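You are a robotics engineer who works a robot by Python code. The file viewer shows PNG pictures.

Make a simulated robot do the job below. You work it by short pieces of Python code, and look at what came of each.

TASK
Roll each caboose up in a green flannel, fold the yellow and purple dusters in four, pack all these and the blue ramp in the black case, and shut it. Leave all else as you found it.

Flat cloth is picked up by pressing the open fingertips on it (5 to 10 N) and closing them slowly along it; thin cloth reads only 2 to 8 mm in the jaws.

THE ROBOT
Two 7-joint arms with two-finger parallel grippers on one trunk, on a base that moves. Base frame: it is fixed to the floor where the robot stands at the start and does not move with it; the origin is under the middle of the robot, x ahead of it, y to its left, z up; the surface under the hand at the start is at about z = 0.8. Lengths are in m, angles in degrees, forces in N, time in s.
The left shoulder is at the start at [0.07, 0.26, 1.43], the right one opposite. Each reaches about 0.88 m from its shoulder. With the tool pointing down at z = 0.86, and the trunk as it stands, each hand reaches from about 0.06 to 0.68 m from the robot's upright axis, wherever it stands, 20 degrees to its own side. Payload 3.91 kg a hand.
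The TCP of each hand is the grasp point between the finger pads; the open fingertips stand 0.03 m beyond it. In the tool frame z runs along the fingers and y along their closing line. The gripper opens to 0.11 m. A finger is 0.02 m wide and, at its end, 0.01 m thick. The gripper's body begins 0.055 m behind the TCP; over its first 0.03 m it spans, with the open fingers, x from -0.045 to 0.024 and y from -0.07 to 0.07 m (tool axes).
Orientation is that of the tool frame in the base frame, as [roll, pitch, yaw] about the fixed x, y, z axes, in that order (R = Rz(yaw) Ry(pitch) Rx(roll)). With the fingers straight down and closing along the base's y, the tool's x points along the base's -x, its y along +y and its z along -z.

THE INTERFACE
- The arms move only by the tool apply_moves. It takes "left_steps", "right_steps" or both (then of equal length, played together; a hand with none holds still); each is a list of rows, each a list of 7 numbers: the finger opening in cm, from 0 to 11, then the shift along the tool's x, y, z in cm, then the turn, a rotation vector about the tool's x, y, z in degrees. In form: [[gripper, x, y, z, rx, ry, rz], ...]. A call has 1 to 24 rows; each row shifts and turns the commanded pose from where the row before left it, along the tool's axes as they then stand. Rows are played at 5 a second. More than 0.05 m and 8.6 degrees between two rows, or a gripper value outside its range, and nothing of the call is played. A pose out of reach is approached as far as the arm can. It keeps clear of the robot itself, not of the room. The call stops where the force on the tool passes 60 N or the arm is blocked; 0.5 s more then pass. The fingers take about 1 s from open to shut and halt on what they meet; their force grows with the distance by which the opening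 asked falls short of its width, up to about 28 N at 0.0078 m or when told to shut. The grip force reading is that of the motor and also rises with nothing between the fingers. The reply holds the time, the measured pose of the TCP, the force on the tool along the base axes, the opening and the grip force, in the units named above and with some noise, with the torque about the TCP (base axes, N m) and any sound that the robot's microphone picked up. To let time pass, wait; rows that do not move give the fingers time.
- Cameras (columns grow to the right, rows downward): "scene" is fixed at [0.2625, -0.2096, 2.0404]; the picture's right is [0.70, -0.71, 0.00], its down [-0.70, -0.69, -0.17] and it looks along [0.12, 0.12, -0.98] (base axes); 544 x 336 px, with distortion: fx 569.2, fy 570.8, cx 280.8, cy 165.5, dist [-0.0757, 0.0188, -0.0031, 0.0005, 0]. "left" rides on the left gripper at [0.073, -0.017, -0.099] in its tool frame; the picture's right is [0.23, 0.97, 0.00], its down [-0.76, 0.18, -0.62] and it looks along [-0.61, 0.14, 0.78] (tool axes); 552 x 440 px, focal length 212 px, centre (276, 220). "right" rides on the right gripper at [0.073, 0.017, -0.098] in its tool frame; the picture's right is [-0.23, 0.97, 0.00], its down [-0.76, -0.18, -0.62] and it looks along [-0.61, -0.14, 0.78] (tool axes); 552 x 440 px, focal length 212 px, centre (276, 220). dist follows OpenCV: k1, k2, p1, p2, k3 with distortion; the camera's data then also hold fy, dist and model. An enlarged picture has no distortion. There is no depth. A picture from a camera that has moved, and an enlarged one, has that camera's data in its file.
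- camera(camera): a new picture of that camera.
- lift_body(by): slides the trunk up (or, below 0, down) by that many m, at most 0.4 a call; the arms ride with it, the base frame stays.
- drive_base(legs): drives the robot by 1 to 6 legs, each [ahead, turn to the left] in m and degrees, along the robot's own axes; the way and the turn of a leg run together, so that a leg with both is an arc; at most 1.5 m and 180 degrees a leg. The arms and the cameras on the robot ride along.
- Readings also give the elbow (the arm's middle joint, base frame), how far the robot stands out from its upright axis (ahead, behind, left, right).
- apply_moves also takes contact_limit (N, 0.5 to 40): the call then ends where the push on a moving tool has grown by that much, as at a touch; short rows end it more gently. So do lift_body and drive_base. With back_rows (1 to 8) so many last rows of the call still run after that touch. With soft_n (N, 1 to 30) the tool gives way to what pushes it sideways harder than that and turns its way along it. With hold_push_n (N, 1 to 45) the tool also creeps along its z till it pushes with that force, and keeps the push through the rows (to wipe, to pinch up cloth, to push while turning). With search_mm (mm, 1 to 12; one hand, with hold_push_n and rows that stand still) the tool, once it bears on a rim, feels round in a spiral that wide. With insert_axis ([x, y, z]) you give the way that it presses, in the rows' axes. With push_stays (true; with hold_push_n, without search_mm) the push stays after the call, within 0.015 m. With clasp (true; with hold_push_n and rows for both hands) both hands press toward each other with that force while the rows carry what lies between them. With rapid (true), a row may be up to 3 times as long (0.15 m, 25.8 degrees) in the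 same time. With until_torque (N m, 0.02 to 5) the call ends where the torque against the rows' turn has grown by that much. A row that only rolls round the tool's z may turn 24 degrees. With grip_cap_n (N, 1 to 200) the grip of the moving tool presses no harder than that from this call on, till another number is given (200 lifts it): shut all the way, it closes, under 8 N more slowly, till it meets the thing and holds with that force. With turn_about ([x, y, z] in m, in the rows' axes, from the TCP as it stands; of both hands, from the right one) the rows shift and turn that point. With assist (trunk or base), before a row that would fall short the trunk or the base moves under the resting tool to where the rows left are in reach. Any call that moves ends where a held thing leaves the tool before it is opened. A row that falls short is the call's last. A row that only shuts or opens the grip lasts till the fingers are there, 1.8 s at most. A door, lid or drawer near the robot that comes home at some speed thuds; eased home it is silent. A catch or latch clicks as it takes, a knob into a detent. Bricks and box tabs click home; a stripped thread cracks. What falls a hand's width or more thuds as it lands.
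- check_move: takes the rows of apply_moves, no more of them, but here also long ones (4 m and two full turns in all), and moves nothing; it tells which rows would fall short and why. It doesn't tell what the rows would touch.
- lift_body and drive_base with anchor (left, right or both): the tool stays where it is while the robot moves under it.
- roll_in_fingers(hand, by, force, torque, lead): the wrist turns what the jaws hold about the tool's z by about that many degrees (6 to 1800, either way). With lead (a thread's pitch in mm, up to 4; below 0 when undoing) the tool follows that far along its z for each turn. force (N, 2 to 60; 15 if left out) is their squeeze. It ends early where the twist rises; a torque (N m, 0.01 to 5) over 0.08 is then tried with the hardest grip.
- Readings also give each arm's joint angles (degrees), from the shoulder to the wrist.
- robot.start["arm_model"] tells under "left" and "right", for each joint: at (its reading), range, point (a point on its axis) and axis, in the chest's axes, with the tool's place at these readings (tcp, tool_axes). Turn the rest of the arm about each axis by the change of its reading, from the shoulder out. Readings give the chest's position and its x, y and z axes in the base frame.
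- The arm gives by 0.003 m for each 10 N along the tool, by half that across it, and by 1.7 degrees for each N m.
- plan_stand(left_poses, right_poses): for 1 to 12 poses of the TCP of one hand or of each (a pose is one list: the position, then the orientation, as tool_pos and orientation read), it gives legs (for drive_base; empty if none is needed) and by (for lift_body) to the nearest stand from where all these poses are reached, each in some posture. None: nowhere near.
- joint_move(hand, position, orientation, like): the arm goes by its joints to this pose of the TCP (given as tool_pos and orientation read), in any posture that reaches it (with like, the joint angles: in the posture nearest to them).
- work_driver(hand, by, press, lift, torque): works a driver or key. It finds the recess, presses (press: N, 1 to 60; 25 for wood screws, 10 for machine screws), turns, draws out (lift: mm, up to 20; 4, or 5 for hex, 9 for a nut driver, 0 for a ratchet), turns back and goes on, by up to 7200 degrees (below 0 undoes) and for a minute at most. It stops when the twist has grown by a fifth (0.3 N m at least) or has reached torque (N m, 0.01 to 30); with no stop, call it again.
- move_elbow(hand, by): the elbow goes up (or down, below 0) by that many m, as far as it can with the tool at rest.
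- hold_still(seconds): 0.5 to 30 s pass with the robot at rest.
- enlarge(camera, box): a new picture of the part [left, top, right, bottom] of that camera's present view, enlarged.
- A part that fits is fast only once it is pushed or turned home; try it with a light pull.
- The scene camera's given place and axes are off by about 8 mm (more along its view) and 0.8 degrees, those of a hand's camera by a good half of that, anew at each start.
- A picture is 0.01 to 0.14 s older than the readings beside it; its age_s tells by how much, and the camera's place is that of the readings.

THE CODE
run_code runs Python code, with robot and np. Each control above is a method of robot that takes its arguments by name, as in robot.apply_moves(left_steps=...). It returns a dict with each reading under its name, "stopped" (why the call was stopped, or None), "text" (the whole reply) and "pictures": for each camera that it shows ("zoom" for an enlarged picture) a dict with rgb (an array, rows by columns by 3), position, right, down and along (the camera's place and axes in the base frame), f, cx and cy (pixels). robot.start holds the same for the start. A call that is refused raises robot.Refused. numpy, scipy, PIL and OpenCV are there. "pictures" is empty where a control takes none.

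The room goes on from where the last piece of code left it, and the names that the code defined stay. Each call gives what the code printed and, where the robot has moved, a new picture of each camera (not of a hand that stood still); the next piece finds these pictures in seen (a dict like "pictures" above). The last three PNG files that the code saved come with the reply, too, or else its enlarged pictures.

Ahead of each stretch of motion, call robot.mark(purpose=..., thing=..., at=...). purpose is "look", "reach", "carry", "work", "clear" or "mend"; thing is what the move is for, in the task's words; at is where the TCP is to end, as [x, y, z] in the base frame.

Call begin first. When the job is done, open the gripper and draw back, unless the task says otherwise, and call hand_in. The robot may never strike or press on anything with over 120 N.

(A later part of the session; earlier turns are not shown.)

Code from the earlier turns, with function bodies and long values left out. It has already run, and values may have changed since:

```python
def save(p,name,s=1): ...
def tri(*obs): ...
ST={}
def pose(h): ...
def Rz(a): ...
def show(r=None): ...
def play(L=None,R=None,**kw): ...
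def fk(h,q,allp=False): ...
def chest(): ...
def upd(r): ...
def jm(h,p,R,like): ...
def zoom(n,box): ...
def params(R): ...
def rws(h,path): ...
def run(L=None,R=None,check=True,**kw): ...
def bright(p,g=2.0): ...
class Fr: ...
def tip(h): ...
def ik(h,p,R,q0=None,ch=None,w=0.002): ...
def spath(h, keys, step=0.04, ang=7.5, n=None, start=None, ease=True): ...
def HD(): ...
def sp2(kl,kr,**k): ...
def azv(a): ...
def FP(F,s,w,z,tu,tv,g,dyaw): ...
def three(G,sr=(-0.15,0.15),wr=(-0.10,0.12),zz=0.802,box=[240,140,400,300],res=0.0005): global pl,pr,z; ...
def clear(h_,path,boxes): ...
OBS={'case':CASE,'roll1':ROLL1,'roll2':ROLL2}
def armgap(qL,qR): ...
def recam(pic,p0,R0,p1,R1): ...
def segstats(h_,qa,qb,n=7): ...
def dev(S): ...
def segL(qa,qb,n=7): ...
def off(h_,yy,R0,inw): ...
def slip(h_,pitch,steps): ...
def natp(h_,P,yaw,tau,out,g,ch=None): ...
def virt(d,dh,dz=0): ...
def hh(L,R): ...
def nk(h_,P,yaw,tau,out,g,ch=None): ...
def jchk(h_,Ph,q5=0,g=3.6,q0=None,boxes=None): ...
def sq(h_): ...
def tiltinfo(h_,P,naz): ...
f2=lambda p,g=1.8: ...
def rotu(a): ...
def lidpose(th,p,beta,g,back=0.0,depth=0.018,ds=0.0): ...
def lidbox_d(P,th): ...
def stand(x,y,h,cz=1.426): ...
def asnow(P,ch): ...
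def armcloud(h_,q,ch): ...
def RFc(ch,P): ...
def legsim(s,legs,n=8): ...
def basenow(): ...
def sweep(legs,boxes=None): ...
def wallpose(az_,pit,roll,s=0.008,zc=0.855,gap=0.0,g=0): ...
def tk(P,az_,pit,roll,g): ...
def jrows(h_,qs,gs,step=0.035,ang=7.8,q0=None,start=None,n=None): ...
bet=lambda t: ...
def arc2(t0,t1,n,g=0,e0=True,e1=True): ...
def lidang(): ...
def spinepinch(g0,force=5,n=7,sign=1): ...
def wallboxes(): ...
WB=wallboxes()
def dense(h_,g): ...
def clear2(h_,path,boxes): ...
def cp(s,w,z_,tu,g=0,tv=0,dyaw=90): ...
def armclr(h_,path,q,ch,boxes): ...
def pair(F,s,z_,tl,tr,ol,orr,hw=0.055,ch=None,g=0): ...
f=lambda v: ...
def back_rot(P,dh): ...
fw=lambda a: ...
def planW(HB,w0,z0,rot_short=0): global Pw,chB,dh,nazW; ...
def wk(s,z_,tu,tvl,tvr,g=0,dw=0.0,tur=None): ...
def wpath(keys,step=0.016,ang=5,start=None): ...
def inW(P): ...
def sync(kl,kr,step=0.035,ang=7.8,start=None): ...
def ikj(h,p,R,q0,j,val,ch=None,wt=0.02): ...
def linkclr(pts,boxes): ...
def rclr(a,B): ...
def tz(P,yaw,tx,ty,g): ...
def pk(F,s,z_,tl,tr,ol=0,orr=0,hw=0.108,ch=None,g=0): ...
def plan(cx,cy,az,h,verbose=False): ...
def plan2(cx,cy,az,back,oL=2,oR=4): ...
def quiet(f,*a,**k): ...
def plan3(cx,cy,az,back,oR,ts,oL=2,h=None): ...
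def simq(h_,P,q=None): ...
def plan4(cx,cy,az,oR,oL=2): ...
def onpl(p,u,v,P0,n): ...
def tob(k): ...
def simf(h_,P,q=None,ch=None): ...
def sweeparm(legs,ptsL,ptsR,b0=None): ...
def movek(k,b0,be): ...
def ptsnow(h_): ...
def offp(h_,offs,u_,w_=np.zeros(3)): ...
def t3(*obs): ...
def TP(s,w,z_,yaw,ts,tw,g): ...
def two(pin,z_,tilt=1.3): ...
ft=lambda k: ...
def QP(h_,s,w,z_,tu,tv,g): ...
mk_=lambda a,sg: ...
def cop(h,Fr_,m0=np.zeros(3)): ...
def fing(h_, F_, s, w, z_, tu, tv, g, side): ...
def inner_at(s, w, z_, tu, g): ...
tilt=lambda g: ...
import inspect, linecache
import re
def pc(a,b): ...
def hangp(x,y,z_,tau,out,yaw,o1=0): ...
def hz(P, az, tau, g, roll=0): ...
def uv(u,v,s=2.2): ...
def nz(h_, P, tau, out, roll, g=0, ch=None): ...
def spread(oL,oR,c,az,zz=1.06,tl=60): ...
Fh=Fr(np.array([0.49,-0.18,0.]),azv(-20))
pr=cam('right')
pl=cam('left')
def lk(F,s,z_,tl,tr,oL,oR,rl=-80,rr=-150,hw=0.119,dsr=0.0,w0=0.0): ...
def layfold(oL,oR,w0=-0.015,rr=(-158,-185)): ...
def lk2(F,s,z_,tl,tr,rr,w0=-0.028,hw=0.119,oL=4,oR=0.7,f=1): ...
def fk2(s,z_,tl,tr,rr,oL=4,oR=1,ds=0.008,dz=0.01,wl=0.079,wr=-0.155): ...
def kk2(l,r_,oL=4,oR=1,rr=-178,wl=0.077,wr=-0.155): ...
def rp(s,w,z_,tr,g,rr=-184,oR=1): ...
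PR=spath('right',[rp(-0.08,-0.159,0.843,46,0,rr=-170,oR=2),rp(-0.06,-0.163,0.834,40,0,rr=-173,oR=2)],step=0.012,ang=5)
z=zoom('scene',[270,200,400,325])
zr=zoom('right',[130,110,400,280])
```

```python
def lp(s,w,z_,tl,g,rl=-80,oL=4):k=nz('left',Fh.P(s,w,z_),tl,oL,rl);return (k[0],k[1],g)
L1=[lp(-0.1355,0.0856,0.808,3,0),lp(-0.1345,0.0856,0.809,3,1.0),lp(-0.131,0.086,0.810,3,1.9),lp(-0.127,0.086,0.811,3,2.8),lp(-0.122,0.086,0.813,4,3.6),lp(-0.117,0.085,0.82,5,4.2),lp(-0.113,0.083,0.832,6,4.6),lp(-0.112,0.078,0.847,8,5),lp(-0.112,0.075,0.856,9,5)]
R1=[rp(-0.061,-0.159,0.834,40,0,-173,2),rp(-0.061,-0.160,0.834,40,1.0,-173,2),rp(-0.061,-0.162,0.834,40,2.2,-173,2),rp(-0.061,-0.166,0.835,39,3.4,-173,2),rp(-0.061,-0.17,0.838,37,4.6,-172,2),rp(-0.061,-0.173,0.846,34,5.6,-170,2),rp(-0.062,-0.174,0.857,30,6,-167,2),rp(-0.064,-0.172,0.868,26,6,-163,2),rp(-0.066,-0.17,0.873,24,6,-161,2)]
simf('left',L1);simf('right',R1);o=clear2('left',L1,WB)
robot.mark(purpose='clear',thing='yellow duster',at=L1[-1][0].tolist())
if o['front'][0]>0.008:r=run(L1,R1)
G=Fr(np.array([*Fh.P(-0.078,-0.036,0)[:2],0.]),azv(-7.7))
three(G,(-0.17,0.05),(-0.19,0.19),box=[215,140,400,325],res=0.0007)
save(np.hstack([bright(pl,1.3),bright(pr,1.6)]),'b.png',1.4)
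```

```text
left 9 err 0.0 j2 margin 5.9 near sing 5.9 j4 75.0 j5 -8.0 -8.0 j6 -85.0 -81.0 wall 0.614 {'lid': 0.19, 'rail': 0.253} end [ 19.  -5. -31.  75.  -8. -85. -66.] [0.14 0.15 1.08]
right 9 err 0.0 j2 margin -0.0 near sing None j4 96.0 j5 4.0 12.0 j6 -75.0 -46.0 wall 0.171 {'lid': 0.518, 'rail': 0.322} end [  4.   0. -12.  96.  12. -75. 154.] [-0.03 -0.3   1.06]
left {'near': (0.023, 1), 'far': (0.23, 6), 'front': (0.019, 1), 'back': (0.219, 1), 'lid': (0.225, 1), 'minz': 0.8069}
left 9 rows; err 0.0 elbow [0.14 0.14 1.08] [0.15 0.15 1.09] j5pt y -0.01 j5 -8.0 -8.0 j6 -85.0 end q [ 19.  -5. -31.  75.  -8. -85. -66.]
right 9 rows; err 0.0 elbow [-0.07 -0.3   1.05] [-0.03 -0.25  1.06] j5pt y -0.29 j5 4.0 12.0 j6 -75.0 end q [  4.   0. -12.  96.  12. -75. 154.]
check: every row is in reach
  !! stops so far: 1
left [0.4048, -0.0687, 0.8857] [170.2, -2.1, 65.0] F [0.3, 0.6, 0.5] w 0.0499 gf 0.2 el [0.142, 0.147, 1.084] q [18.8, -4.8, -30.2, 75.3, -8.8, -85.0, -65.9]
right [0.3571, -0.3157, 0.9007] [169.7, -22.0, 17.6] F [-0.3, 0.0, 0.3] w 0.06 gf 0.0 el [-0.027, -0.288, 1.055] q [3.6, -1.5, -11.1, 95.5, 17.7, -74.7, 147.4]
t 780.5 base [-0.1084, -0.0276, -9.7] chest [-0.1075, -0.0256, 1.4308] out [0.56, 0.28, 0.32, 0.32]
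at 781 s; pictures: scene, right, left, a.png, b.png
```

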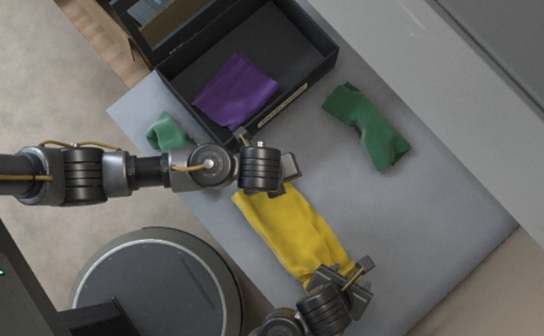

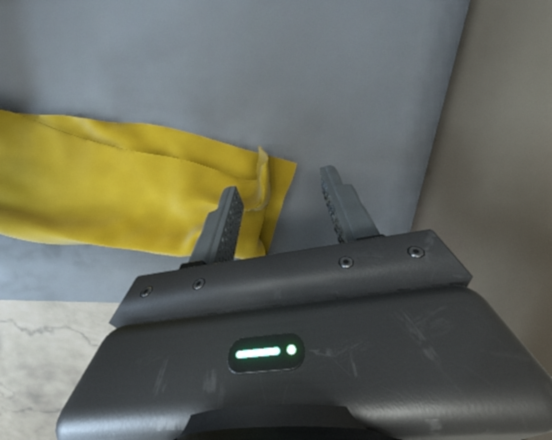

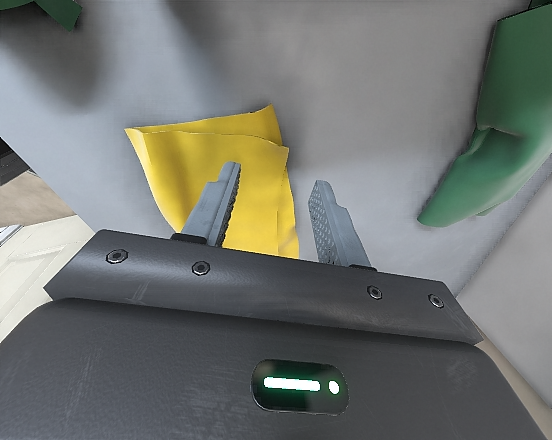

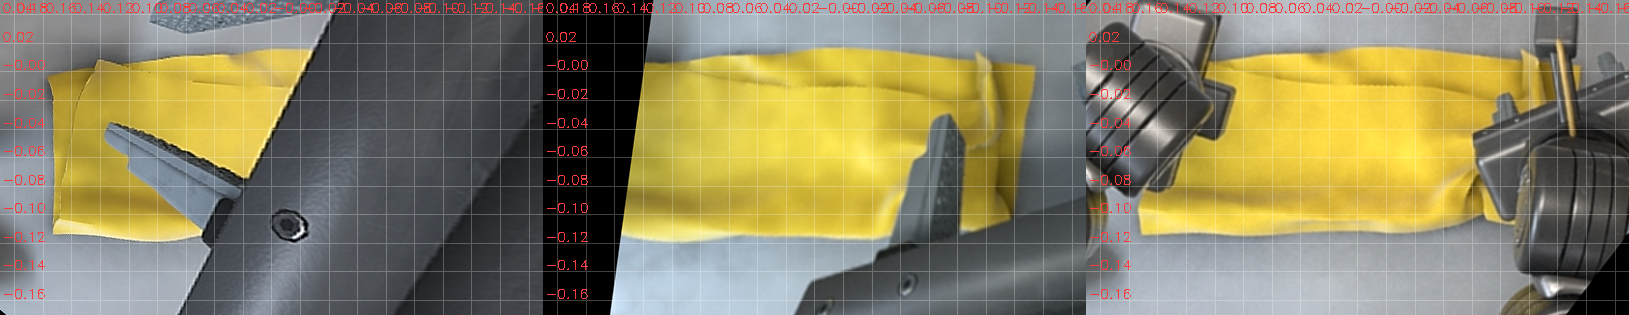

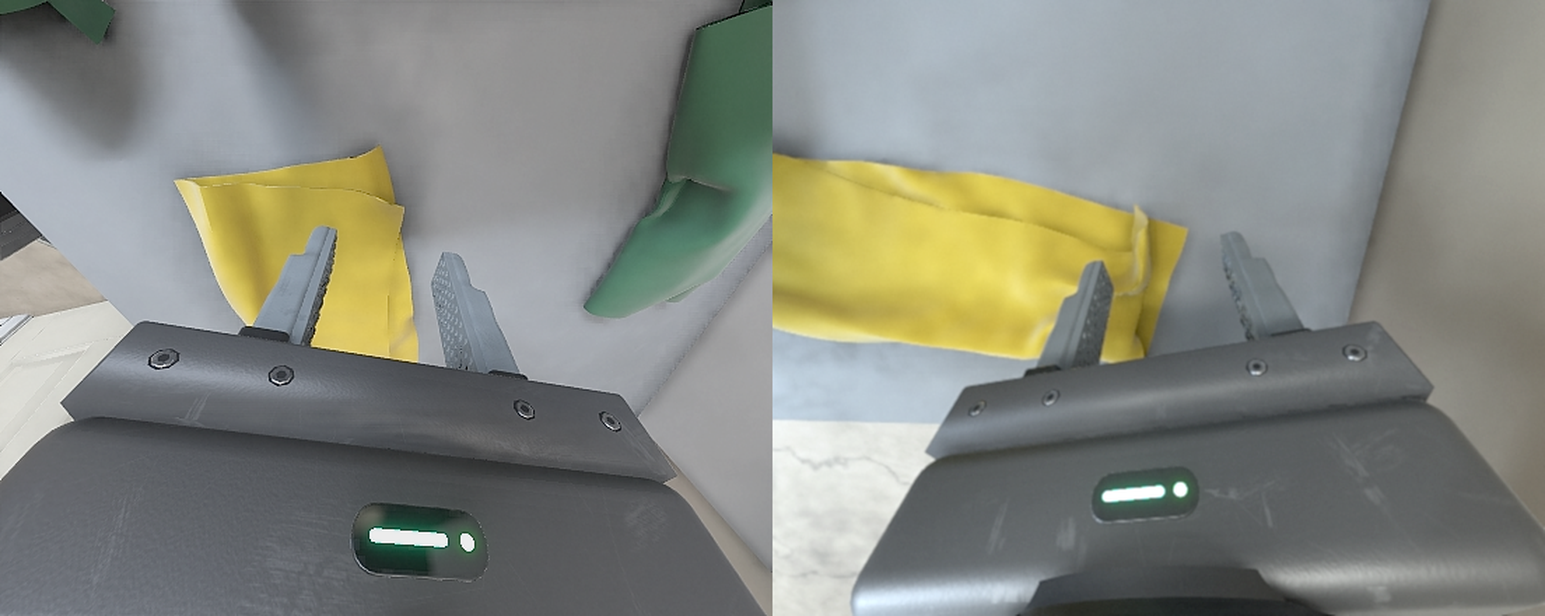

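```python
zr=zoom('right',[200,130,320,265]);save(bright(zr,1.6),'a.png',1.8)
z=zoom('scene',[315,235,380,300]);save(bright(z,1.2),'b.png',1.8)
```

```text
at 781 s; pictures: a.png, b.png
```

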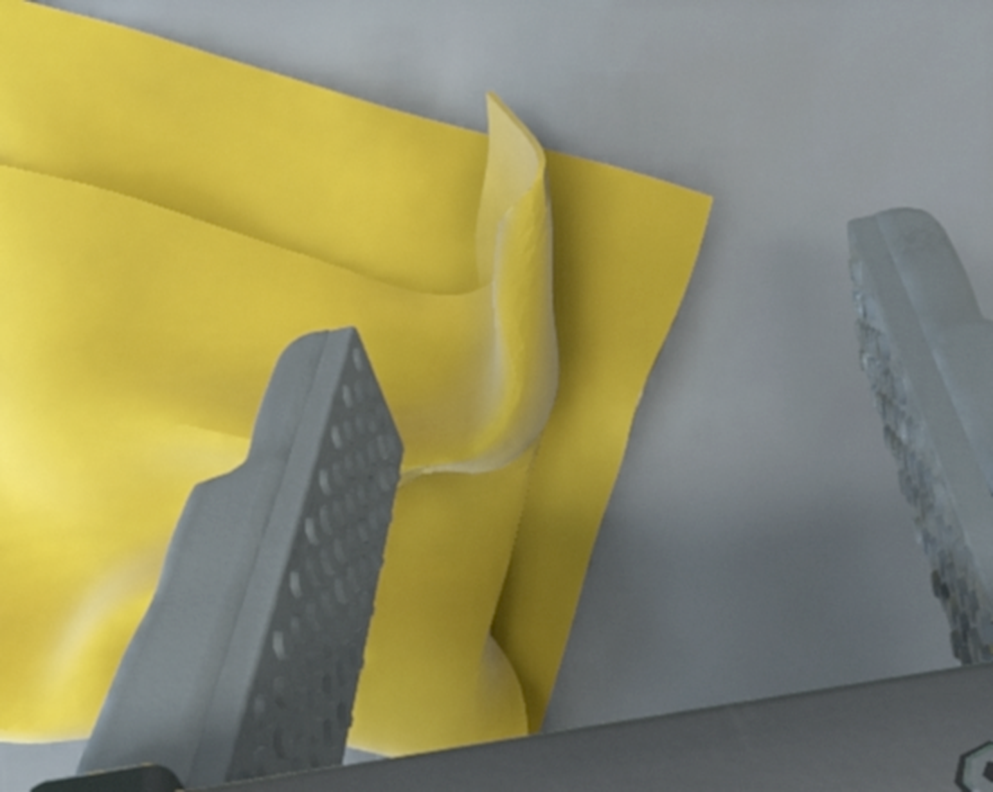

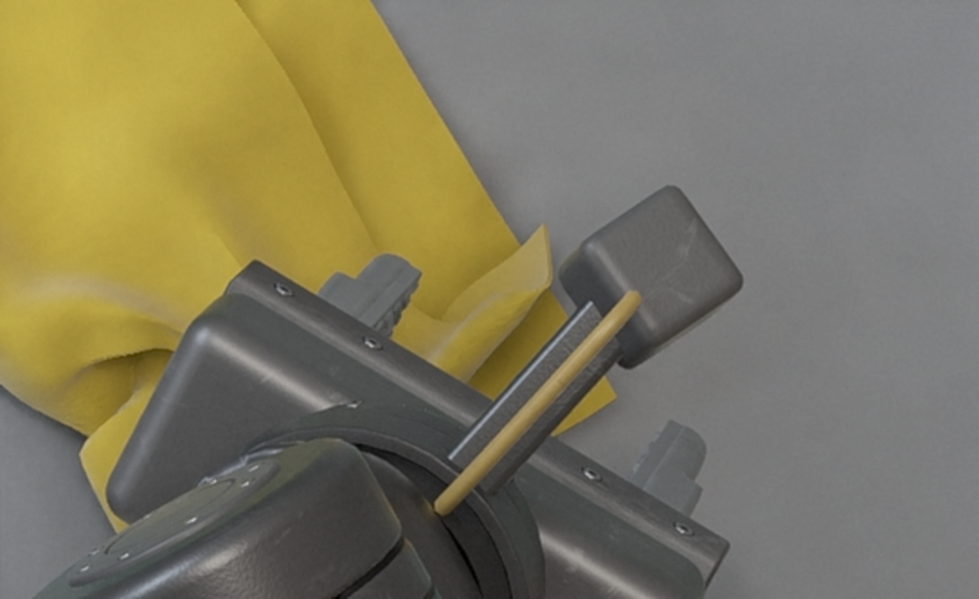

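```python
for nm,a,b in[('tip',(490,93),(543,226)),('sh',(543,160),(550,285)),('C1',(712,197),(616,398)),('base',(487,287),(440,320))]:
    X,res=tri((zr,a[0]/1.8,a[1]/1.8),(z,b[0]/1.8,b[1]/1.8));print(nm,G.loc(X).round(3),res)
print(G.O,G.az,G.loc(tip('left')),G.loc(tip('right')))
P2=Fr(np.array([*G.P(-0.066,0.0,0)[:2],0.]),azv(G.az+90));print(P2.O,P2.az)
for hw_,tv in((0.042,7),(0.04,8),(0.038,10),(0.036,12)):
    a=FP(P2,0,hw_,0.805,0,-tv,6.4,-90);b=FP(P2,0,-hw_,0.805,0,tv,6.4,90);print(hw_,tv,hh([a],[b]),a[1][:,2].round(2),b[1][:,2].round(2))
```

```text
tip [ 0.012 -0.113  0.831] [0.0001, 0.0001]
sh [ 0.003 -0.123  0.853] [0.0007, 0.0007]
C1 [ 0.004 -0.156  0.795] [0.0009, 0.0009]
base [-0.018 -0.117  0.81 ] [0.0, 0.0]
[ 0.4044 -0.1872  0.    ] -7.699999999999999 [-0.0103  0.117   0.8562] [-0.0174 -0.1339  0.8733]
[ 0.339  -0.1783  0.    ] 82.3
0.042 7 [0.015] [ 0.12 -0.02 -0.99] [-0.12  0.02 -0.99]
0.04 8 [0.015] [ 0.14 -0.02 -0.99] [-0.14  0.02 -0.99]
0.038 10 [0.017] [ 0.17 -0.02 -0.98] [-0.17  0.02 -0.98]
0.036 12 [0.019] [ 0.21 -0.03 -0.98] [-0.21  0.03 -0.98]
at 781 s; pictures: none, as the robot has not moved
```

```python
P2=Fr(np.array([*G.P(-0.0645,-0.004,0)[:2],0.]),azv(G.az+90));hwn=0.0385
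def PLk(s,w,z_,tu,tv,g,dy=0):return FP(P2,s,w,z_,tu,tv,g,-90+dy)
def PRk(s,w,z_,tu,tv,g,dy=0):return FP(P2,s,w,z_,tu,tv,g,90+dy)
TL,TR=-19,2
print(hh([PLk(0,hwn,0.806,0,TL,6.4)],[PRk(0,-hwn,0.803,0,TR,6.4)]))
PL=spath('left',[PLk(0.075,-0.01,0.872,-2,-14,6.4,dy=-65),PLk(0.02,0.03,0.855,0,-18,6.4,dy=-20),PLk(0,hwn,0.825,0,TL,6.4)],step=0.03,ang=7.8);ql,_=simf('left',PL);clear('left',PL,OBS);print(len(PL))
p_,R_=pose('right');q=np.array(ST['right_joint angles']);q[6]-=305
st=(p_,R_@Rz(-305),6.0)
print(ik('right',st[0],st[1],q)[0].round())
def sw(s,w,z_,tu,tv):  # the right hand's left finger at G(s,w)
    k=FP(G,s,w-0.037,z_,tu,tv,6.4,180);return k
for tv in(0,1.5,3):
    KS=[sw(-0.05,-0.078,0.86,16,tv+2),sw(-0.062,-0.078,0.825,10,tv),sw(-0.058,-0.082,0.8075,8,tv),sw(-0.03,-0.122,0.807,8,tv),sw(-0.006,-0.165,0.807,8,tv),sw(-0.003,-0.165,0.835,8,tv)]
    PR=spath('right',KS,step=0.016,ang=6,start=st);qr,_=simf('right',PR,q=q);print(hh([PLk(0,hwn,0.806,0,TL,6.4)]*len(PR),PR).min())
    PR2=spath('right',[PRk(-0.07,-0.05,0.85,2,-3,6.4),PRk(-0.005,-0.042,0.835,0,0,6.4),PRk(0,-hwn,0.805,0,TR,6.4)],step=0.025,start=PR[-1]);simf('right',PR2,q=qr);print(hh([PLk(0,hwn,0.806,0,TL,6.4)]*len(PR2),PR2))
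```

```text
[0.023]
left 16 err 0.0 j2 margin -0.1 near sing 1.6 j4 83.0 j5 -7.0 46.0 j6 -86.0 -75.0 wall 0.576 {'lid': 0.2, 'rail': 0.258} end [ 16. -11. -64.  68.  31. -75.  36.] [0.1  0.1  1.08]
left {'case': (0.052, 1), 'roll1': (0.147, 1), 'roll2': (0.097, 1), 'wall': 0.233, 'minz': 0.8216}
16
[   4.   -2.  -11.   95.   18.  -75. -158.]
right 19 err 0.0 j2 margin 6.5 near sing 7.0 j4 96.0 j5 -14.0 16.0 j6 -84.0 -76.0 wall 0.139 {'lid': 0.499, 'rail': 0.271} end [  15.    2.    3.   77.  -14.  -84. -172.] [ 0.04 -0.33  1.07]
0.003
right 11 err 0.0 j2 margin 3.4 near sing 3.4 j4 79.0 j5 -13.0 -4.0 j6 -91.0 -84.0 wall 0.148 {'lid': 0.391, 'rail': 0.247} end [  22.   -9.  -20.   59.   -4.  -84. -156.] [ 0.09 -0.26  1.1 ]
[0.056 0.043 0.037 0.036 0.035 0.035 0.033 0.031 0.029 0.021 0.022]
right 19 err 0.0 j2 margin 5.3 near sing 5.3 j4 97.0 j5 -17.0 16.0 j6 -84.0 -76.0 wall 0.142 {'lid': 0.505, 'rail': 0.272} end [  15.    1.    6.   77.  -17.  -84. -172.] [ 0.04 -0.32  1.07]
0.005
right 11 err 0.0 j2 margin 3.6 near sing 3.6 j4 79.0 j5 -16.0 -6.0 j6 -91.0 -84.0 wall 0.152 {'lid': 0.391, 'rail': 0.247} end [  22.   -8.  -20.   59.   -6.  -84. -155.] [ 0.09 -0.26  1.1 ]
[0.058 0.045 0.037 0.036 0.035 0.035 0.033 0.031 0.029 0.021 0.022]
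right 19 err 0.0 j2 margin 3.6 near sing 3.6 j4 97.0 j5 -19.0 16.0 j6 -84.0 -76.0 wall 0.144 {'lid': 0.511, 'rail': 0.272} end [  16.   -0.    9.   76.  -19.  -84. -172.] [ 0.04 -0.32  1.07]
0.002
right 11 err 0.0 j2 margin 3.8 near sing 3.8 j4 79.0 j5 -19.0 -8.0 j6 -91.0 -84.0 wall 0.155 {'lid': 0.391, 'rail': 0.247} end [  22.   -8.  -20.   59.   -8.  -84. -153.] [ 0.09 -0.26  1.1 ]
[0.06  0.046 0.037 0.036 0.035 0.035 0.033 0.031 0.029 0.021 0.022]
at 781 s; pictures: none, as the robot has not moved
```

```python
PL=spath('left',[PLk(0.085,-0.02,0.868,-12,-12,6.4,dy=-75),PLk(0.03,0.025,0.858,-10,-19,6.4,dy=-25),PLk(0,hwn,0.825,0,TL,6.4)],step=0.03,ang=7.8);ql,_=simf('left',PL);clear('left',PL,OBS);print(len(PL))
def sw(s,w,z_,tu,tv,dy=-16,g=7.0):
    k=FP(G,s,w,z_,tu,tv,g,180+dy);y=k[1][:,1]*np.sign(k[1][:,1]@G.v);return (k[0]-(g/200+0.005)*y,k[1],g)
q=np.array(ST['right_joint angles']);q[6]-=290;st=(p_,R_@Rz(-290),6.0)
for tv,dy,tu in((-2,-16,4),(-4,-22,4),(-3,-25,6)):
    KS=[sw(-0.052,-0.098,0.862,12,tv+3,dy),sw(-0.068,-0.094,0.828,tu+2,tv,dy),sw(-0.066,-0.096,0.8075,tu,tv,dy),sw(-0.035,-0.128,0.807,tu,tv,dy),sw(-0.006,-0.168,0.807,tu,tv,dy),sw(-0.003,-0.168,0.835,tu+2,tv,dy)]
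    PR=spath('right',KS,step=0.016,ang=6,start=st);qr,_=simf('right',PR,q=q);print(hh([PLk(0,hwn,0.806,0,TL,6.4)]*len(PR),PR).min(),[G.loc(k[0]+k[1]@[0,sg*0.04,0.03]).round(3) for k in KS[2:3] for sg in(-1,1)])
    PR2=spath('right',[PRk(-0.07,-0.05,0.85,2,-3,6.4,-8),PRk(-0.005,-0.042,0.835,0,0,6.4),PRk(0,-hwn,0.805,0,TR,6.4)],step=0.025,start=PR[-1]);simf('right',PR2,q=qr)
```

```text
left 16 err 0.0 j2 margin -0.1 near sing -0.1 j4 87.0 j5 -7.0 39.0 j6 -85.0 -73.0 wall 0.576 {'lid': 0.202, 'rail': 0.256} end [ 16. -11. -64.  68.  31. -75.  36.] [0.1  0.1  1.08]
left {'case': (0.048, 2), 'roll1': (0.146, 1), 'roll2': (0.096, 1), 'wall': 0.233, 'minz': 0.8216}
16
right 19 err 0.0 j2 margin 6.4 near sing 6.8 j4 97.0 j5 -2.0 16.0 j6 -88.0 -76.0 wall 0.143 {'lid': 0.509, 'rail': 0.274} end [  14.    2.   -0.   78.   -2.  -86. -164.] [ 0.03 -0.33  1.07]
0.005 [array([-0.066, -0.096,  0.808]), array([-0.088, -0.173,  0.809])]
right 11 err 0.0 j2 margin 3.0 near sing 3.0 j4 79.0 j5 -2.0 -1.0 j6 -91.0 -84.0 wall 0.149 {'lid': 0.391, 'rail': 0.247} end [  22.   -9.  -20.   59.   -2.  -84. -159.] [ 0.09 -0.25  1.1 ]
right 18 err 0.0 j2 margin 6.8 near sing 8.4 j4 97.0 j5 3.0 17.0 j6 -89.0 -76.0 wall 0.14 {'lid': 0.5, 'rail': 0.276} end [  14.    3.   -5.   79.    3.  -87. -159.] [ 0.03 -0.33  1.07]
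0.005 [array([-0.066, -0.096,  0.808]), array([-0.096, -0.17 ,  0.811])]
right 11 err 0.0 j2 margin 2.9 near sing 2.9 j4 80.0 j5 -1.0 2.0 j6 -91.0 -84.0 wall 0.144 {'lid': 0.391, 'rail': 0.247} end [  22.   -9.  -20.   59.   -1.  -84. -159.] [ 0.09 -0.25  1.1 ]
right 18 err 0.0 j2 margin 6.7 near sing 7.7 j4 98.0 j5 3.0 16.0 j6 -88.0 -77.0 wall 0.145 {'lid': 0.503, 'rail': 0.286} end [  12.    2.   -3.   81.    3.  -85. -158.] [ 0.02 -0.33  1.07]
0.003 [array([-0.066, -0.096,  0.808]), array([-0.1  , -0.168,  0.808])]
right 11 err 0.0 j2 margin 3.0 near sing 3.0 j4 81.0 j5 -1.0 3.0 j6 -91.0 -84.0 wall 0.149 {'lid': 0.391, 'rail': 0.247} end [  22.   -9.  -20.   59.   -1.  -84. -159.] [ 0.09 -0.25  1.1 ]
at 781 s; pictures: none, as the robot has not moved
```

```python
def trace(h_,P,q=None):
    o=[]
    for a,B,g in P:
        q=ik(h_,a,B,q)[0];o.append((int(round(q[1]+7+0.23*max(q[0],0))),int(q[4]),int(q[5])))
    print(o)
PL=spath('left',[PLk(0.095,-0.03,0.864,-14,-15,6.4,dy=-88),PLk(0.03,0.025,0.856,-12,-22,6.4,dy=-28),PLk(0,hwn,0.825,0,TL,6.4)],step=0.03,ang=7.8);trace('left',PL)
tv,dy,tu=-3,-20,3
KS=[sw(-0.045,-0.106,0.865,10,0,dy),sw(-0.066,-0.10,0.83,tu+1,tv+1,dy),sw(-0.066,-0.098,0.8075,tu,tv,dy),sw(-0.035,-0.128,0.807,tu,tv,dy),sw(-0.006,-0.168,0.807,tu,tv,dy),sw(-0.003,-0.168,0.835,tu+2,tv,dy)]
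PR=spath('right',KS,step=0.016,ang=6,start=st);trace('right',PR,q)
for s_ in(0,0.015,0.025):print(hh([PLk(s_,hwn,0.806,0,TL,6.4)]*len(PR),PR))
```

```text
[(6, -7, -84), (4, -6, -82), (2, -5, -80), (0, -3, -77), (0, -1, -76), (0, 2, -75), (0, 6, -74), (0, 11, -73), (0, 16, -72), (0, 21, -71), (0, 25, -69), (0, 28, -69), (0, 33, -68), (0, 38, -70), (0, 39, -72), (0, 35, -74), (0, 31, -75)]
[(7, 16, -76), (7, 13, -79), (7, 10, -82), (8, 8, -85), (8, 6, -87), (8, 4, -89), (9, 4, -90), (10, 5, -90), (10, 5, -89), (10, 5, -87), (10, 5, -87), (11, 4, -86), (11, 3, -86), (11, 2, -85), (12, 1, -84), (13, 0, -84), (13, 0, -83), (13, 0, -86), (13, 0, -87)]
[0.033 0.033 0.029 0.026 0.019 0.015 0.007 0.001 0.007 0.006 0.008 0.013
 0.021 0.034 0.05  0.062 0.066 0.065 0.066]
[0.044 0.041 0.037 0.031 0.025 0.016 0.006 0.006 0.008 0.011 0.012 0.015
 0.028 0.043 0.06  0.073 0.077 0.077 0.078]
[0.05  0.048 0.043 0.036 0.027 0.02  0.013 0.013 0.009 0.009 0.012 0.022
 0.036 0.051 0.068 0.081 0.085 0.085 0.086]
at 781 s; pictures: none, as the robot has not moved
```

```python
g_=10.5;tv,dy,tu=-2.5,-16,3
def sweepkeys():return [sw(-0.045,-0.104,0.866,10,0,dy,g_),sw(-0.066,-0.10,0.83,tu+1,tv+1,dy,g_),sw(-0.066,-0.10,0.8075,tu,tv,dy,g_),sw(-0.038,-0.106,0.807,tu,tv,dy,g_),sw(-0.02,-0.135,0.807,tu,tv,dy,g_),sw(-0.012,-0.172,0.807,tu,tv,dy,g_)]
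PR=spath('right',sweepkeys(),step=0.016,ang=6,start=st);trace('right',PR,q);print(hh([PLk(0,hwn,0.806,0,TL,6.4)]*len(PR),PR));clear('right',PR,OBS)
wts=np.r_[0.6,np.ones(len(PL)-2),0.5];ang=290*wts/wts.sum();rowsR=[[6,0,0,0,0,0,-float(a)] for a in ang]
Rr=[(p_,R_@Rz(-a),6) for a in np.cumsum(ang)];print(hh(PL,Rr),ang.max());clear('right',Rr,OBS)
print(robot.check_move(left_steps=rws('left',PL),right_steps=rowsR)['text'])
```

```text
[(6, 15, -76), (6, 11, -79), (7, 8, -81), (7, 6, -84), (7, 3, -86), (8, 1, -88), (8, 0, -90), (9, 1, -91), (9, 1, -90), (10, 1, -88), (10, 2, -87), (10, 1, -86), (11, 1, -86), (11, 0, -85), (12, 0, -85), (12, -1, -84), (13, -2, -84), (13, -2, -84)]
[0.035 0.036 0.036 0.03  0.025 0.017 0.013 0.011 0.012 0.003 0.005 0.012
 0.018 0.03  0.044 0.057 0.071 0.077]
right {'case': (0.283, 1), 'roll1': (0.199, 1), 'roll2': (0.287, 11), 'wall': 0.003, 'minz': 0.8063}
[0.139 0.127 0.119 0.11  0.1   0.084 0.073 0.077 0.076 0.064 0.057 0.039
 0.026 0.037 0.038 0.033 0.031] 18.012422360248447
right {'case': (0.263, 6), 'roll1': (0.196, 7), 'roll2': (0.278, 6), 'wall': 0.072, 'minz': 0.8572}
every row is in reach
at 781 s; pictures: scene
```

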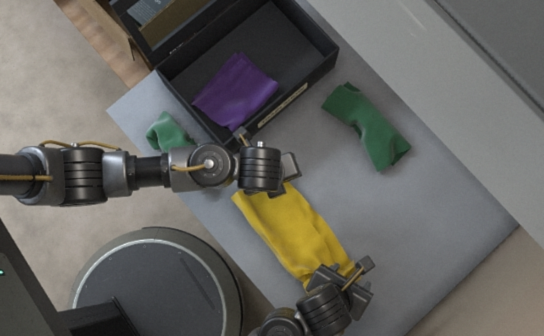

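```python
g_=6.0;tv,dy,tu=-2.5,-16,3;sP=0.04
def sweepkeys():return [sw(-0.045,-0.102,0.868,10,0,dy,g_),sw(-0.066,-0.098,0.83,tu+1,tv+1,dy,g_),sw(-0.066,-0.098,0.8075,tu,tv,dy,g_),sw(-0.038,-0.106,0.807,tu,tv,dy,g_),sw(-0.02,-0.135,0.807,tu,tv,dy,g_),sw(-0.012,-0.168,0.807,tu,tv,dy,g_)]
PR=spath('right',sweepkeys(),step=0.016,ang=6,start=st);print(hh([PLk(sP,hwn,0.806,0,TL,6.4)]*len(PR),PR).min());clear('right',PR,OBS)
PL=spath('left',[PLk(0.10,-0.03,0.864,-14,-15,6.4,dy=-88),PLk(0.06,0.025,0.852,-10,-22,6.4,dy=-28),PLk(sP,hwn-0.002,0.822,0,TL,6.4),PLk(sP,hwn-0.002,0.8105,0,TL,6.4)],step=0.028,ang=7.8);trace('left',PL);clear('left',PL,OBS)
wts=np.r_[np.ones(len(PL)-2),0.5];ang=282*wts/wts.sum();rowsR=[[6,0,0,-1.2,0,0,-8.0]]+[[6,0,0,0,0,0,-float(a)] for a in ang]
Rr=[(p_-0.012*R_[:,2],R_@Rz(-a),6) for a in np.cumsum(np.r_[8,ang])];print(hh(PL,Rr).min(),ang.max());clear('right',Rr,OBS)
t=robot.check_move(left_steps=rws('left',PL),right_steps=rowsR)['text'];print(t)
if t.startswith('every'):
    robot.mark(purpose='reach',thing='yellow duster',at=PL[-1][0].tolist())
    r=play(L=rws('left',PL),R=rowsR);show(r)
    three(G,(-0.17,0.05),(-0.19,0.19),box=[215,140,400,325],res=0.0007)
```

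```text
0.017
right {'case': (0.272, 11), 'roll1': (0.196, 14), 'roll2': (0.264, 11), 'wall': 0.03, 'minz': 0.8063}
[(6, -7, -84), (4, -6, -82), (2, -5, -80), (0, -4, -77), (0, 0, -76), (0, 4, -75), (0, 10, -74), (0, 16, -73), (0, 21, -72), (0, 26, -70), (0, 31, -69), (0, 34, -68), (0, 40, -69), (0, 45, -70), (0, 46, -71), (0, 44, -72), (0, 39, -70)]
left {'case': (0.035, 4), 'roll1': (0.146, 1), 'roll2': (0.091, 6), 'wall': 0.273, 'minz': 0.8071}
0.051 18.193548387096776
right {'case': (0.266, 6), 'roll1': (0.202, 7), 'roll2': (0.283, 6), 'wall': 0.073, 'minz': 0.8681}
every row is in reach
  !! the right forearm leant on something, up to 26 N
  !! stops so far: 2
  !! stopped in row 9 (right hand): the arm was blocked (forearm on something outside); the commanded pose is now the measured one
STOPPED: stopped in row 9 (right hand): the arm was blocked (forearm on something outside); the commanded pose is now the measured one
left [0.3482, -0.091, 0.8901] [169.9, 19.8, 109.4] F [0.5, 0.8, 0.1] w 0.0638 gf 0.1 el [0.093, 0.189, 1.062] q [9.9, 0.6, -34.7, 89.2, -18.8, -74.1, -4.3]
right [0.3501, -0.3108, 0.911] [167.4, 20.9, 139.8] F [-0.8, 0.1, 0.4] w 0.06 gf 0.2 el [-0.01, -0.396, 1.072] q [9.6, 15.0, -20.2, 97.2, -37.5, -74.7, 88.2]
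t 784.4 base [-0.1083, -0.0277, -9.7] chest [-0.1073, -0.0246, 1.4306] out [0.54, 0.28, 0.33, 0.42]
at 784 s; pictures: scene, right, left, a.png
```

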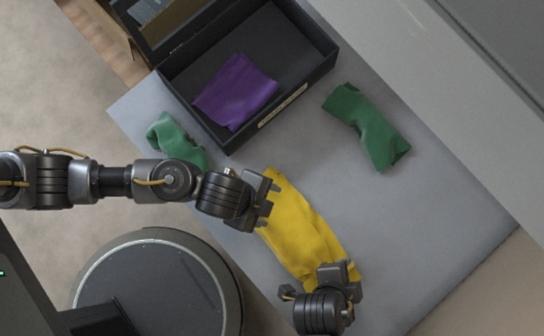

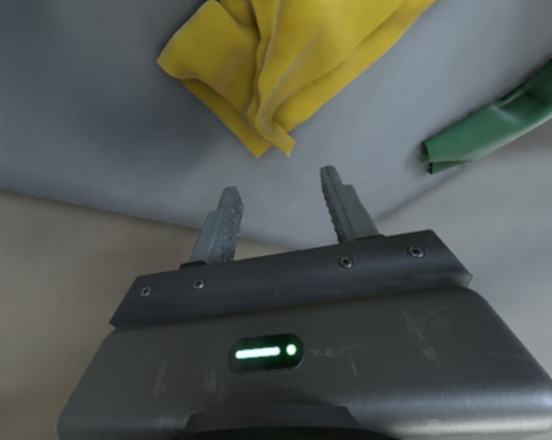

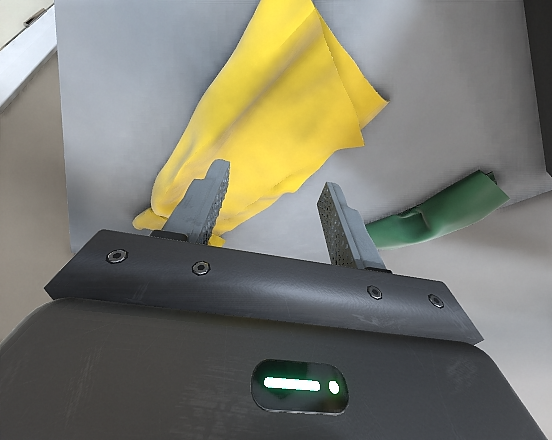

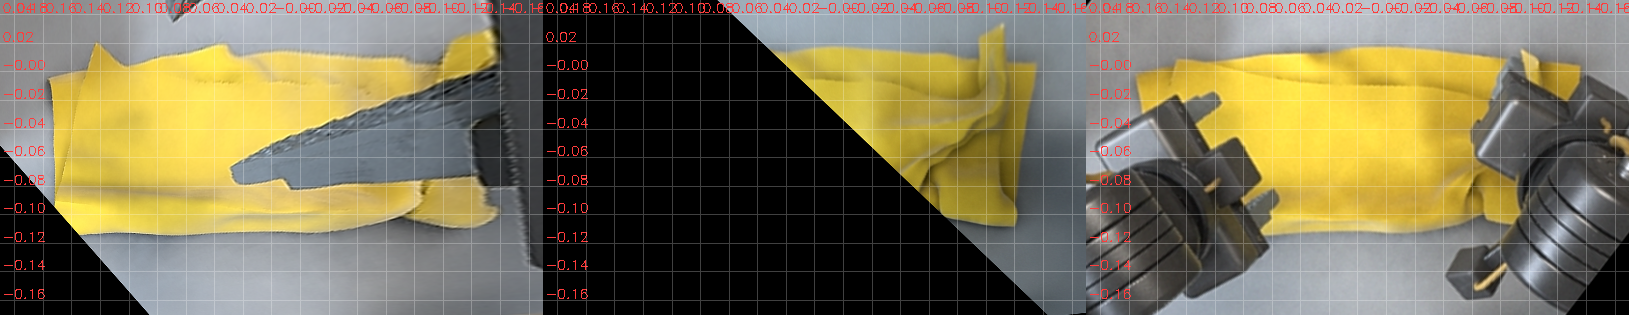

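```python
print(r['text'][:700])
p_,R_=pose('right');q=np.array(ST['right_joint angles'])
for v in np.arange(q[4],30,12):
    q,e,pts=ikj('right',p_,R_,q,4,v);print(q.round(),round(e,4),pts[3].round(3))
robot.mark(purpose='mend',thing='yellow duster',at=p_.tolist())
r=upd(robot.move_elbow(hand='right',by=-0.016));show(r)
```

```text
clock: 784.4
left_tool_pos: [0.3482, -0.091, 0.8901]
left_orientation: [169.9, 19.8, 109.4]
left_contact_force: [0.5, 0.8, 0.1]
left_moment: [-0.08, 0.07, -0.04]
left_width: 0.0638
left_gripper_force: 0.1
left_joint angles: [9.9, 0.6, -34.7, 89.2, -18.8, -74.1, -4.3]
left_elbow: [0.093, 0.189, 1.062]
right_tool_pos: [0.3501, -0.3108, 0.911]
right_orientation: [167.4, 20.9, 139.8]
right_contact_force: [-0.8, 0.1, 0.4]
right_moment: [-0.01, -0.09, 0.0]
right_width: 0.06
right_gripper_force: 0.2
right_joint angles: [9.6, 15.0, -20.2, 97.2, -37.5, -74.7, 88.2]
right_elbow: [-0.01, -0.396, 1.072]
left joints allow a turn about the tool's z of: [290.0, -70.0]
right joints allow a turn about the to
[ 10.  15. -20.  97. -37. -75.  88.] 0.0 [-0.01  -0.396  1.073]
[  7.  11. -17.  98. -26. -76.  72.] 0.0 [-0.024 -0.369  1.064]
[  5.   8. -15.  99. -14. -77.  58.] 0.0 [-0.032 -0.348  1.059]
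[  4.   5. -15.  99.  -2. -77.  45.] 0.0 [-0.036 -0.328  1.056]
[  3.   2. -14.  99.  10. -77.  32.] 0.0 [-0.036 -0.308  1.055]
[  3.  -1. -13.  98.  22. -77.  18.] 0.0 [-0.032 -0.286  1.055]
  !! stops so far: 2
left [0.3478, -0.0922, 0.8905] [169.9, 19.7, 109.4] F [0.5, 0.3, 0.4] w 0.0638 gf 0.0 el [0.093, 0.189, 1.062] q [9.9, 0.6, -34.7, 89.3, -18.8, -74.2, -4.3]
right [0.3503, -0.3116, 0.9114] [167.4, 20.8, 139.8] F [-0.1, 0.0, 0.5] w 0.06 gf 0.1 el [-0.025, -0.366, 1.062] q [6.2, 10.5, -16.3, 98.4, -24.0, -76.7, 70.4]
t 785.5 base [-0.1084, -0.0276, -9.7] chest [-0.1071, -0.0264, 1.4306] out [0.54, 0.28, 0.33, 0.39]
at 785 s; pictures: scene
```

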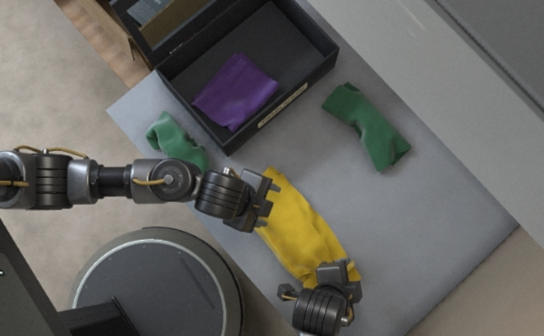

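```python
k0=sw(-0.05,-0.09,0.878,12,0,-16,6.0)
qT=ikj('right',k0[0],k0[1],np.array([5,0,-8,95,8,-80,-160.]),4,14)[0];print(qT.round())
q0=np.array(ST['right_joint angles']);c,C=chest();P_=[];E=[]
for t in np.linspace(0,1,25):
    a,B,pts=fk('right',q0+(qT-q0)*t,True);P_.append((C@a+c,C@B,6));E.append((C@pts[3]+c))
print(np.round(E,3)[::6]);clear('right',P_,OBS);print(hh([(*pose('left'),6.4)]*25,P_).min(),[G.loc(p[0]+0.03*p[1][:,2]).round(3) for p in P_[::6]])
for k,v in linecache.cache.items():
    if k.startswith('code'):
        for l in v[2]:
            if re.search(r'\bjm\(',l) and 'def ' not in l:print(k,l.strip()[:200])
```

```text
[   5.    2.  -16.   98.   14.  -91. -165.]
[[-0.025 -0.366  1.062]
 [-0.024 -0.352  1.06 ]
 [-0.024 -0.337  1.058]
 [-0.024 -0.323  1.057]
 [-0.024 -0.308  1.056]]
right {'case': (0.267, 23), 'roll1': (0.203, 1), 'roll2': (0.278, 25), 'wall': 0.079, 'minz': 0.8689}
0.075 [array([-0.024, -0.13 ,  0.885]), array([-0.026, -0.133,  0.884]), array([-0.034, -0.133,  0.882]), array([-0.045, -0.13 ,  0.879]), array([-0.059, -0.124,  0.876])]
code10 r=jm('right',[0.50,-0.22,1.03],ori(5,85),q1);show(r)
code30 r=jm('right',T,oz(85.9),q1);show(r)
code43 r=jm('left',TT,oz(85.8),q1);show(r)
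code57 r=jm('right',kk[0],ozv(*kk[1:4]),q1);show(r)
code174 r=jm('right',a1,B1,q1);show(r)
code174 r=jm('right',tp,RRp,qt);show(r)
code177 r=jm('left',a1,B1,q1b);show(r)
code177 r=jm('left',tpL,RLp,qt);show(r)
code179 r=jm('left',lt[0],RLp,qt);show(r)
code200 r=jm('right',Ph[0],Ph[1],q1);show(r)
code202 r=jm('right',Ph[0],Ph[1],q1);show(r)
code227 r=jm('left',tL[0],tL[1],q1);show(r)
at 785 s; pictures: none, as the robot has not moved
```

```python
k0=sw(-0.05,-0.094,0.882,20,0,-22,6.0)
qT=ikj('right',k0[0],k0[1],np.array([5,0,-8,95,8,-80,-160.]),4,10)[0];print(qT.round())
robot.mark(purpose='reach',thing='yellow duster',at=k0[0].tolist())
r=jm('right',k0[0],k0[1],qT);show(r)
print([l for l in r['text'].split('\n') if 'leant' in l or 'sound' in l])
three(G,(-0.17,0.05),(-0.19,0.19),box=[215,140,400,325],res=0.0007)
zr=zoom('right',[170,110,370,270]);save(bright(zr,1.6),'b.png',1.8)
```

```text
[  -0.    4.  -16.  103.   10.  -82. -154.]
  !! stops so far: 2
left [0.3478, -0.0918, 0.8906] [169.8, 19.7, 109.4] F [0.5, 0.3, 0.3] w 0.0638 gf 0.0 el [0.093, 0.189, 1.062] q [9.9, 0.6, -34.7, 89.4, -18.8, -74.2, -4.3]
right [0.3157, -0.3022, 0.9071] [-172.2, -18.7, -31.2] F [-0.6, 0.0, 0.5] w 0.06 gf 0.0 el [-0.057, -0.323, 1.053] q [0.1, 4.9, -15.2, 102.9, 0.9, -82.1, -144.8]
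t 790.5 base [-0.1084, -0.0276, -9.7] chest [-0.1072, -0.0259, 1.4304] out [0.51, 0.28, 0.33, 0.34]
[]
at 790 s; pictures: scene, right, a.png, b.png
```

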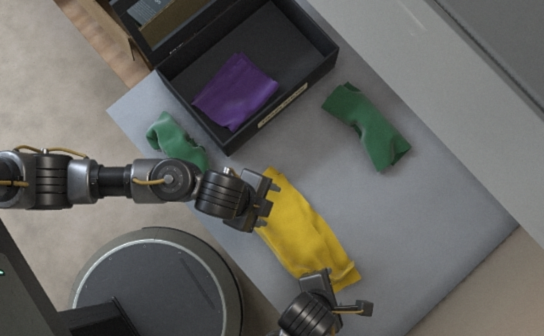

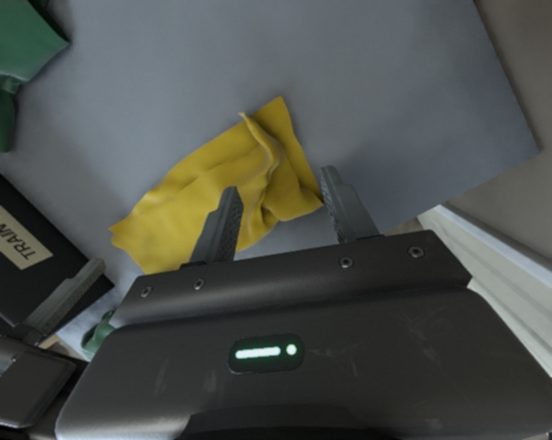

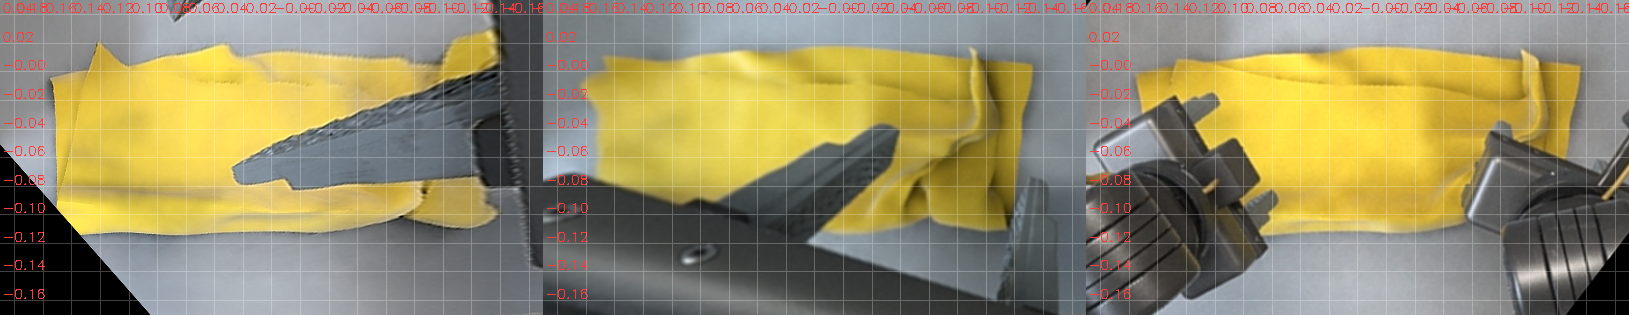

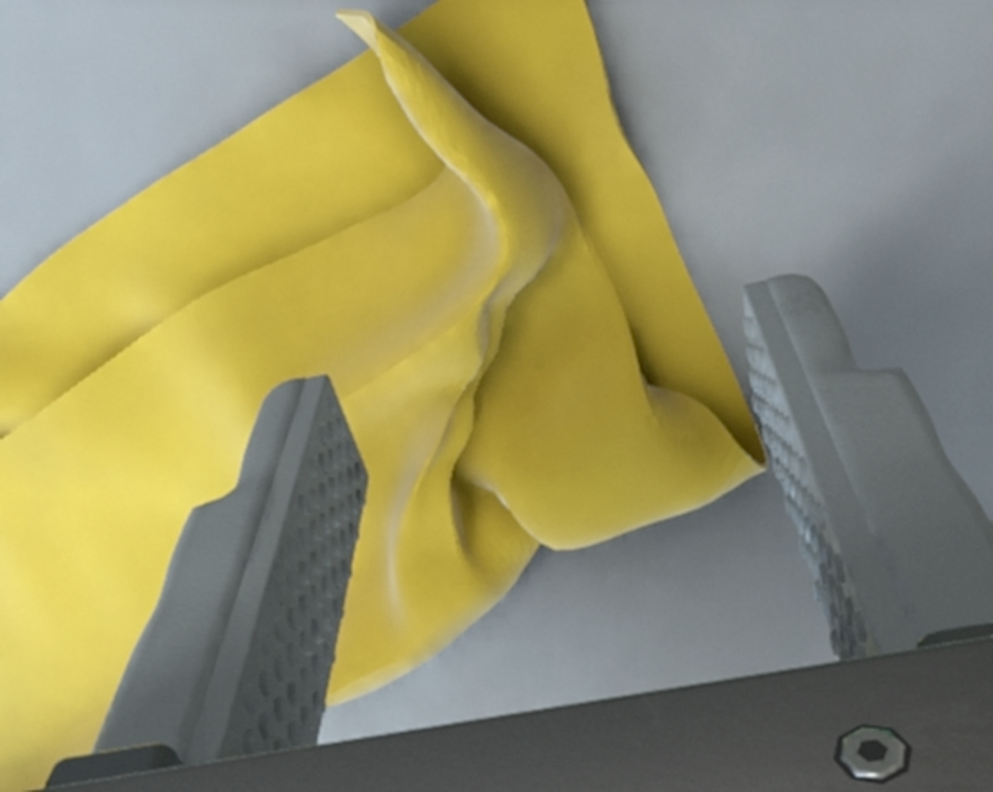

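```python
def lq(s,w,z_,tu,tv,g,dy):return FP(G,s,w,z_,tu,tv,g,-90+dy)
print(params(pose('left')[1]),G.loc(tip('left')))
KL=[lq(-0.035,0.08,0.84,12,-12,2,35),lq(-0.026,0.078,0.808,10,-8,0,40)]
KR=[sw(-0.08,-0.108,0.845,12,-1,-22,6.0),sw(-0.088,-0.112,0.8075,6,-2,-22,6.0)]
L1,R1=sp2(KL,KR,step=0.018,ang=6);trace('left',L1);trace('right',R1);simf('right',R1);clear('left',L1,OBS);print(hh(L1,R1).min())
kE=lq(-0.024,0.11,0.805,10,-8,0,40);clear2('left',[kE],WB)
```

```text
(np.float64(-68.82443587000509), np.float64(16.284610087579257), np.float64(-14.926502429503016)) [-0.0596  0.0805  0.8628]
[(8, -20, -74), (6, -21, -74), (5, -22, -74), (5, -19, -73), (5, -16, -72), (5, -15, -71)]
[(12, 0, -82), (11, 0, -84), (10, 0, -85), (10, 0, -85), (10, -1, -85), (10, -1, -85)]
right 6 err 0.0 j2 margin 10.1 near sing 10.1 j4 103.0 j5 -1.0 0.0 j6 -85.0 -83.0 wall 0.147 {'lid': 0.515, 'rail': 0.35} end [   1.    3.  -11.   90.   -1.  -85. -148.] [-0.05 -0.31  1.05]
left {'case': (0.057, 3), 'roll1': (0.138, 6), 'roll2': (0.072, 6), 'wall': 0.316, 'minz': 0.8054}
0.073
left {'near': (0.044, 1), 'far': (0.235, 1), 'front': (0.043, 1), 'back': (0.242, 1), 'lid': (0.247, 1), 'minz': 0.8024}
at 790 s; pictures: none, as the robot has not moved
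```

```python
robot.mark(purpose='mend',thing='yellow duster',at=kE[0].tolist())
r=run(L1,R1)
r=play(L=[[0,0,0,0,0,0,0]]*5,R=[[6,0,0,0,0,0,0]]*5,hold_push_n=3.5);show(r)
if r['left_contact_force'][2]>1.5 and r['right_contact_force'][2]>1.5:
    pL,RL_=pose('left');d=G.v*0.032+G.u*0.002
    rowsL=rws('left',[(pL+d*t,RL_,0) for t in(0.12,0.3,0.5,0.7,0.88,1.0,1.0)])
    r=play(L=rowsL,R=[[6,0,0,0,0,0,0]]*7,hold_push_n=3.5);show(r)
three(G,(-0.17,0.05),(-0.19,0.19),box=[215,140,400,325],res=0.0007)
save(np.hstack([bright(pl,1.3),bright(pr,1.6)]),'b.png',1.4);print(G.loc(tip('left')),G.loc(tip('right')))
```

```text
left 6 rows; err 0.0 elbow [0.1  0.14 1.06] [0.14 0.18 1.08] j5pt y -0.01 j5 -22.0 -15.0 j6 -75.0 end q [ 18.  -6. -30.  66. -15. -71.  -3.]
right 6 rows; err 0.0 elbow [-0.06 -0.32  1.05] [-0.05 -0.31  1.05] j5pt y -0.31 j5 -1.0 0.0 j6 -85.0 end q [   1.    3.  -11.   90.   -1.  -85. -148.]
check: every row is in reach
  !! stops so far: 2
left [0.3846, -0.1008, 0.8382] [177.7, 12.7, 121.3] F [0.3, 0.6, 0.7] w 0.0 gf 22.1 el [0.134, 0.137, 1.082] q [17.8, -6.5, -29.1, 66.4, -15.9, -71.6, -2.8]
right [0.281, -0.3161, 0.8374] [-179.7, -6.2, -29.4] F [-0.4, -0.1, 0.7] w 0.06 gf 0.1 el [-0.047, -0.314, 1.053] q [1.3, 2.9, -10.8, 90.1, -3.0, -85.3, -146.7]
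t 792.8 base [-0.1084, -0.0276, -9.7] chest [-0.1073, -0.0257, 1.4304] out [0.54, 0.28, 0.32, 0.33]
  !! stops so far: 2
left [0.3859, -0.1018, 0.8335] [177.7, 12.7, 121.3] F [0.1, 0.5, 2.0] w 0.0 gf 21.9 el [0.137, 0.136, 1.084] q [18.3, -6.6, -29.4, 64.7, -15.5, -70.4, -2.9]
right [0.2819, -0.3158, 0.8345] [-179.6, -6.3, -29.4] F [-0.3, 0.3, 1.8] w 0.06 gf 0.2 el [-0.046, -0.314, 1.053] q [1.5, 2.9, -10.9, 89.3, -3.0, -84.6, -146.6]
t 794.2 base [-0.1084, -0.0276, -9.7] chest [-0.1077, -0.0256, 1.4305] out [0.55, 0.28, 0.32, 0.33]
  !! stops so far: 2
left [0.392, -0.0717, 0.8333] [177.7, 12.9, 121.3] F [-0.1, -1.3, 4.1] w 0.0 gf 22.6 el [0.131, 0.153, 1.0781] q [16.5, -4.5, -25.2, 68.0, -18.7, -71.1, -4.2]
right [0.2816, -0.3159, 0.8325] [-179.5, -6.3, -29.4] F [0.1, 0.2, 2.9] w 0.06 gf 0.0 el [-0.046, -0.314, 1.053] q [1.5, 2.9, -10.9, 89.0, -3.1, -84.2, -146.5]
t 795.9 base [-0.1084, -0.0276, -9.7] chest [-0.1079, -0.0258, 1.4304] out [0.55, 0.28, 0.32, 0.33]
[-0.0226  0.1083  0.8041] [-0.1013 -0.145   0.8027]
at 796 s; pictures: scene, right, left, a.png, b.png
```

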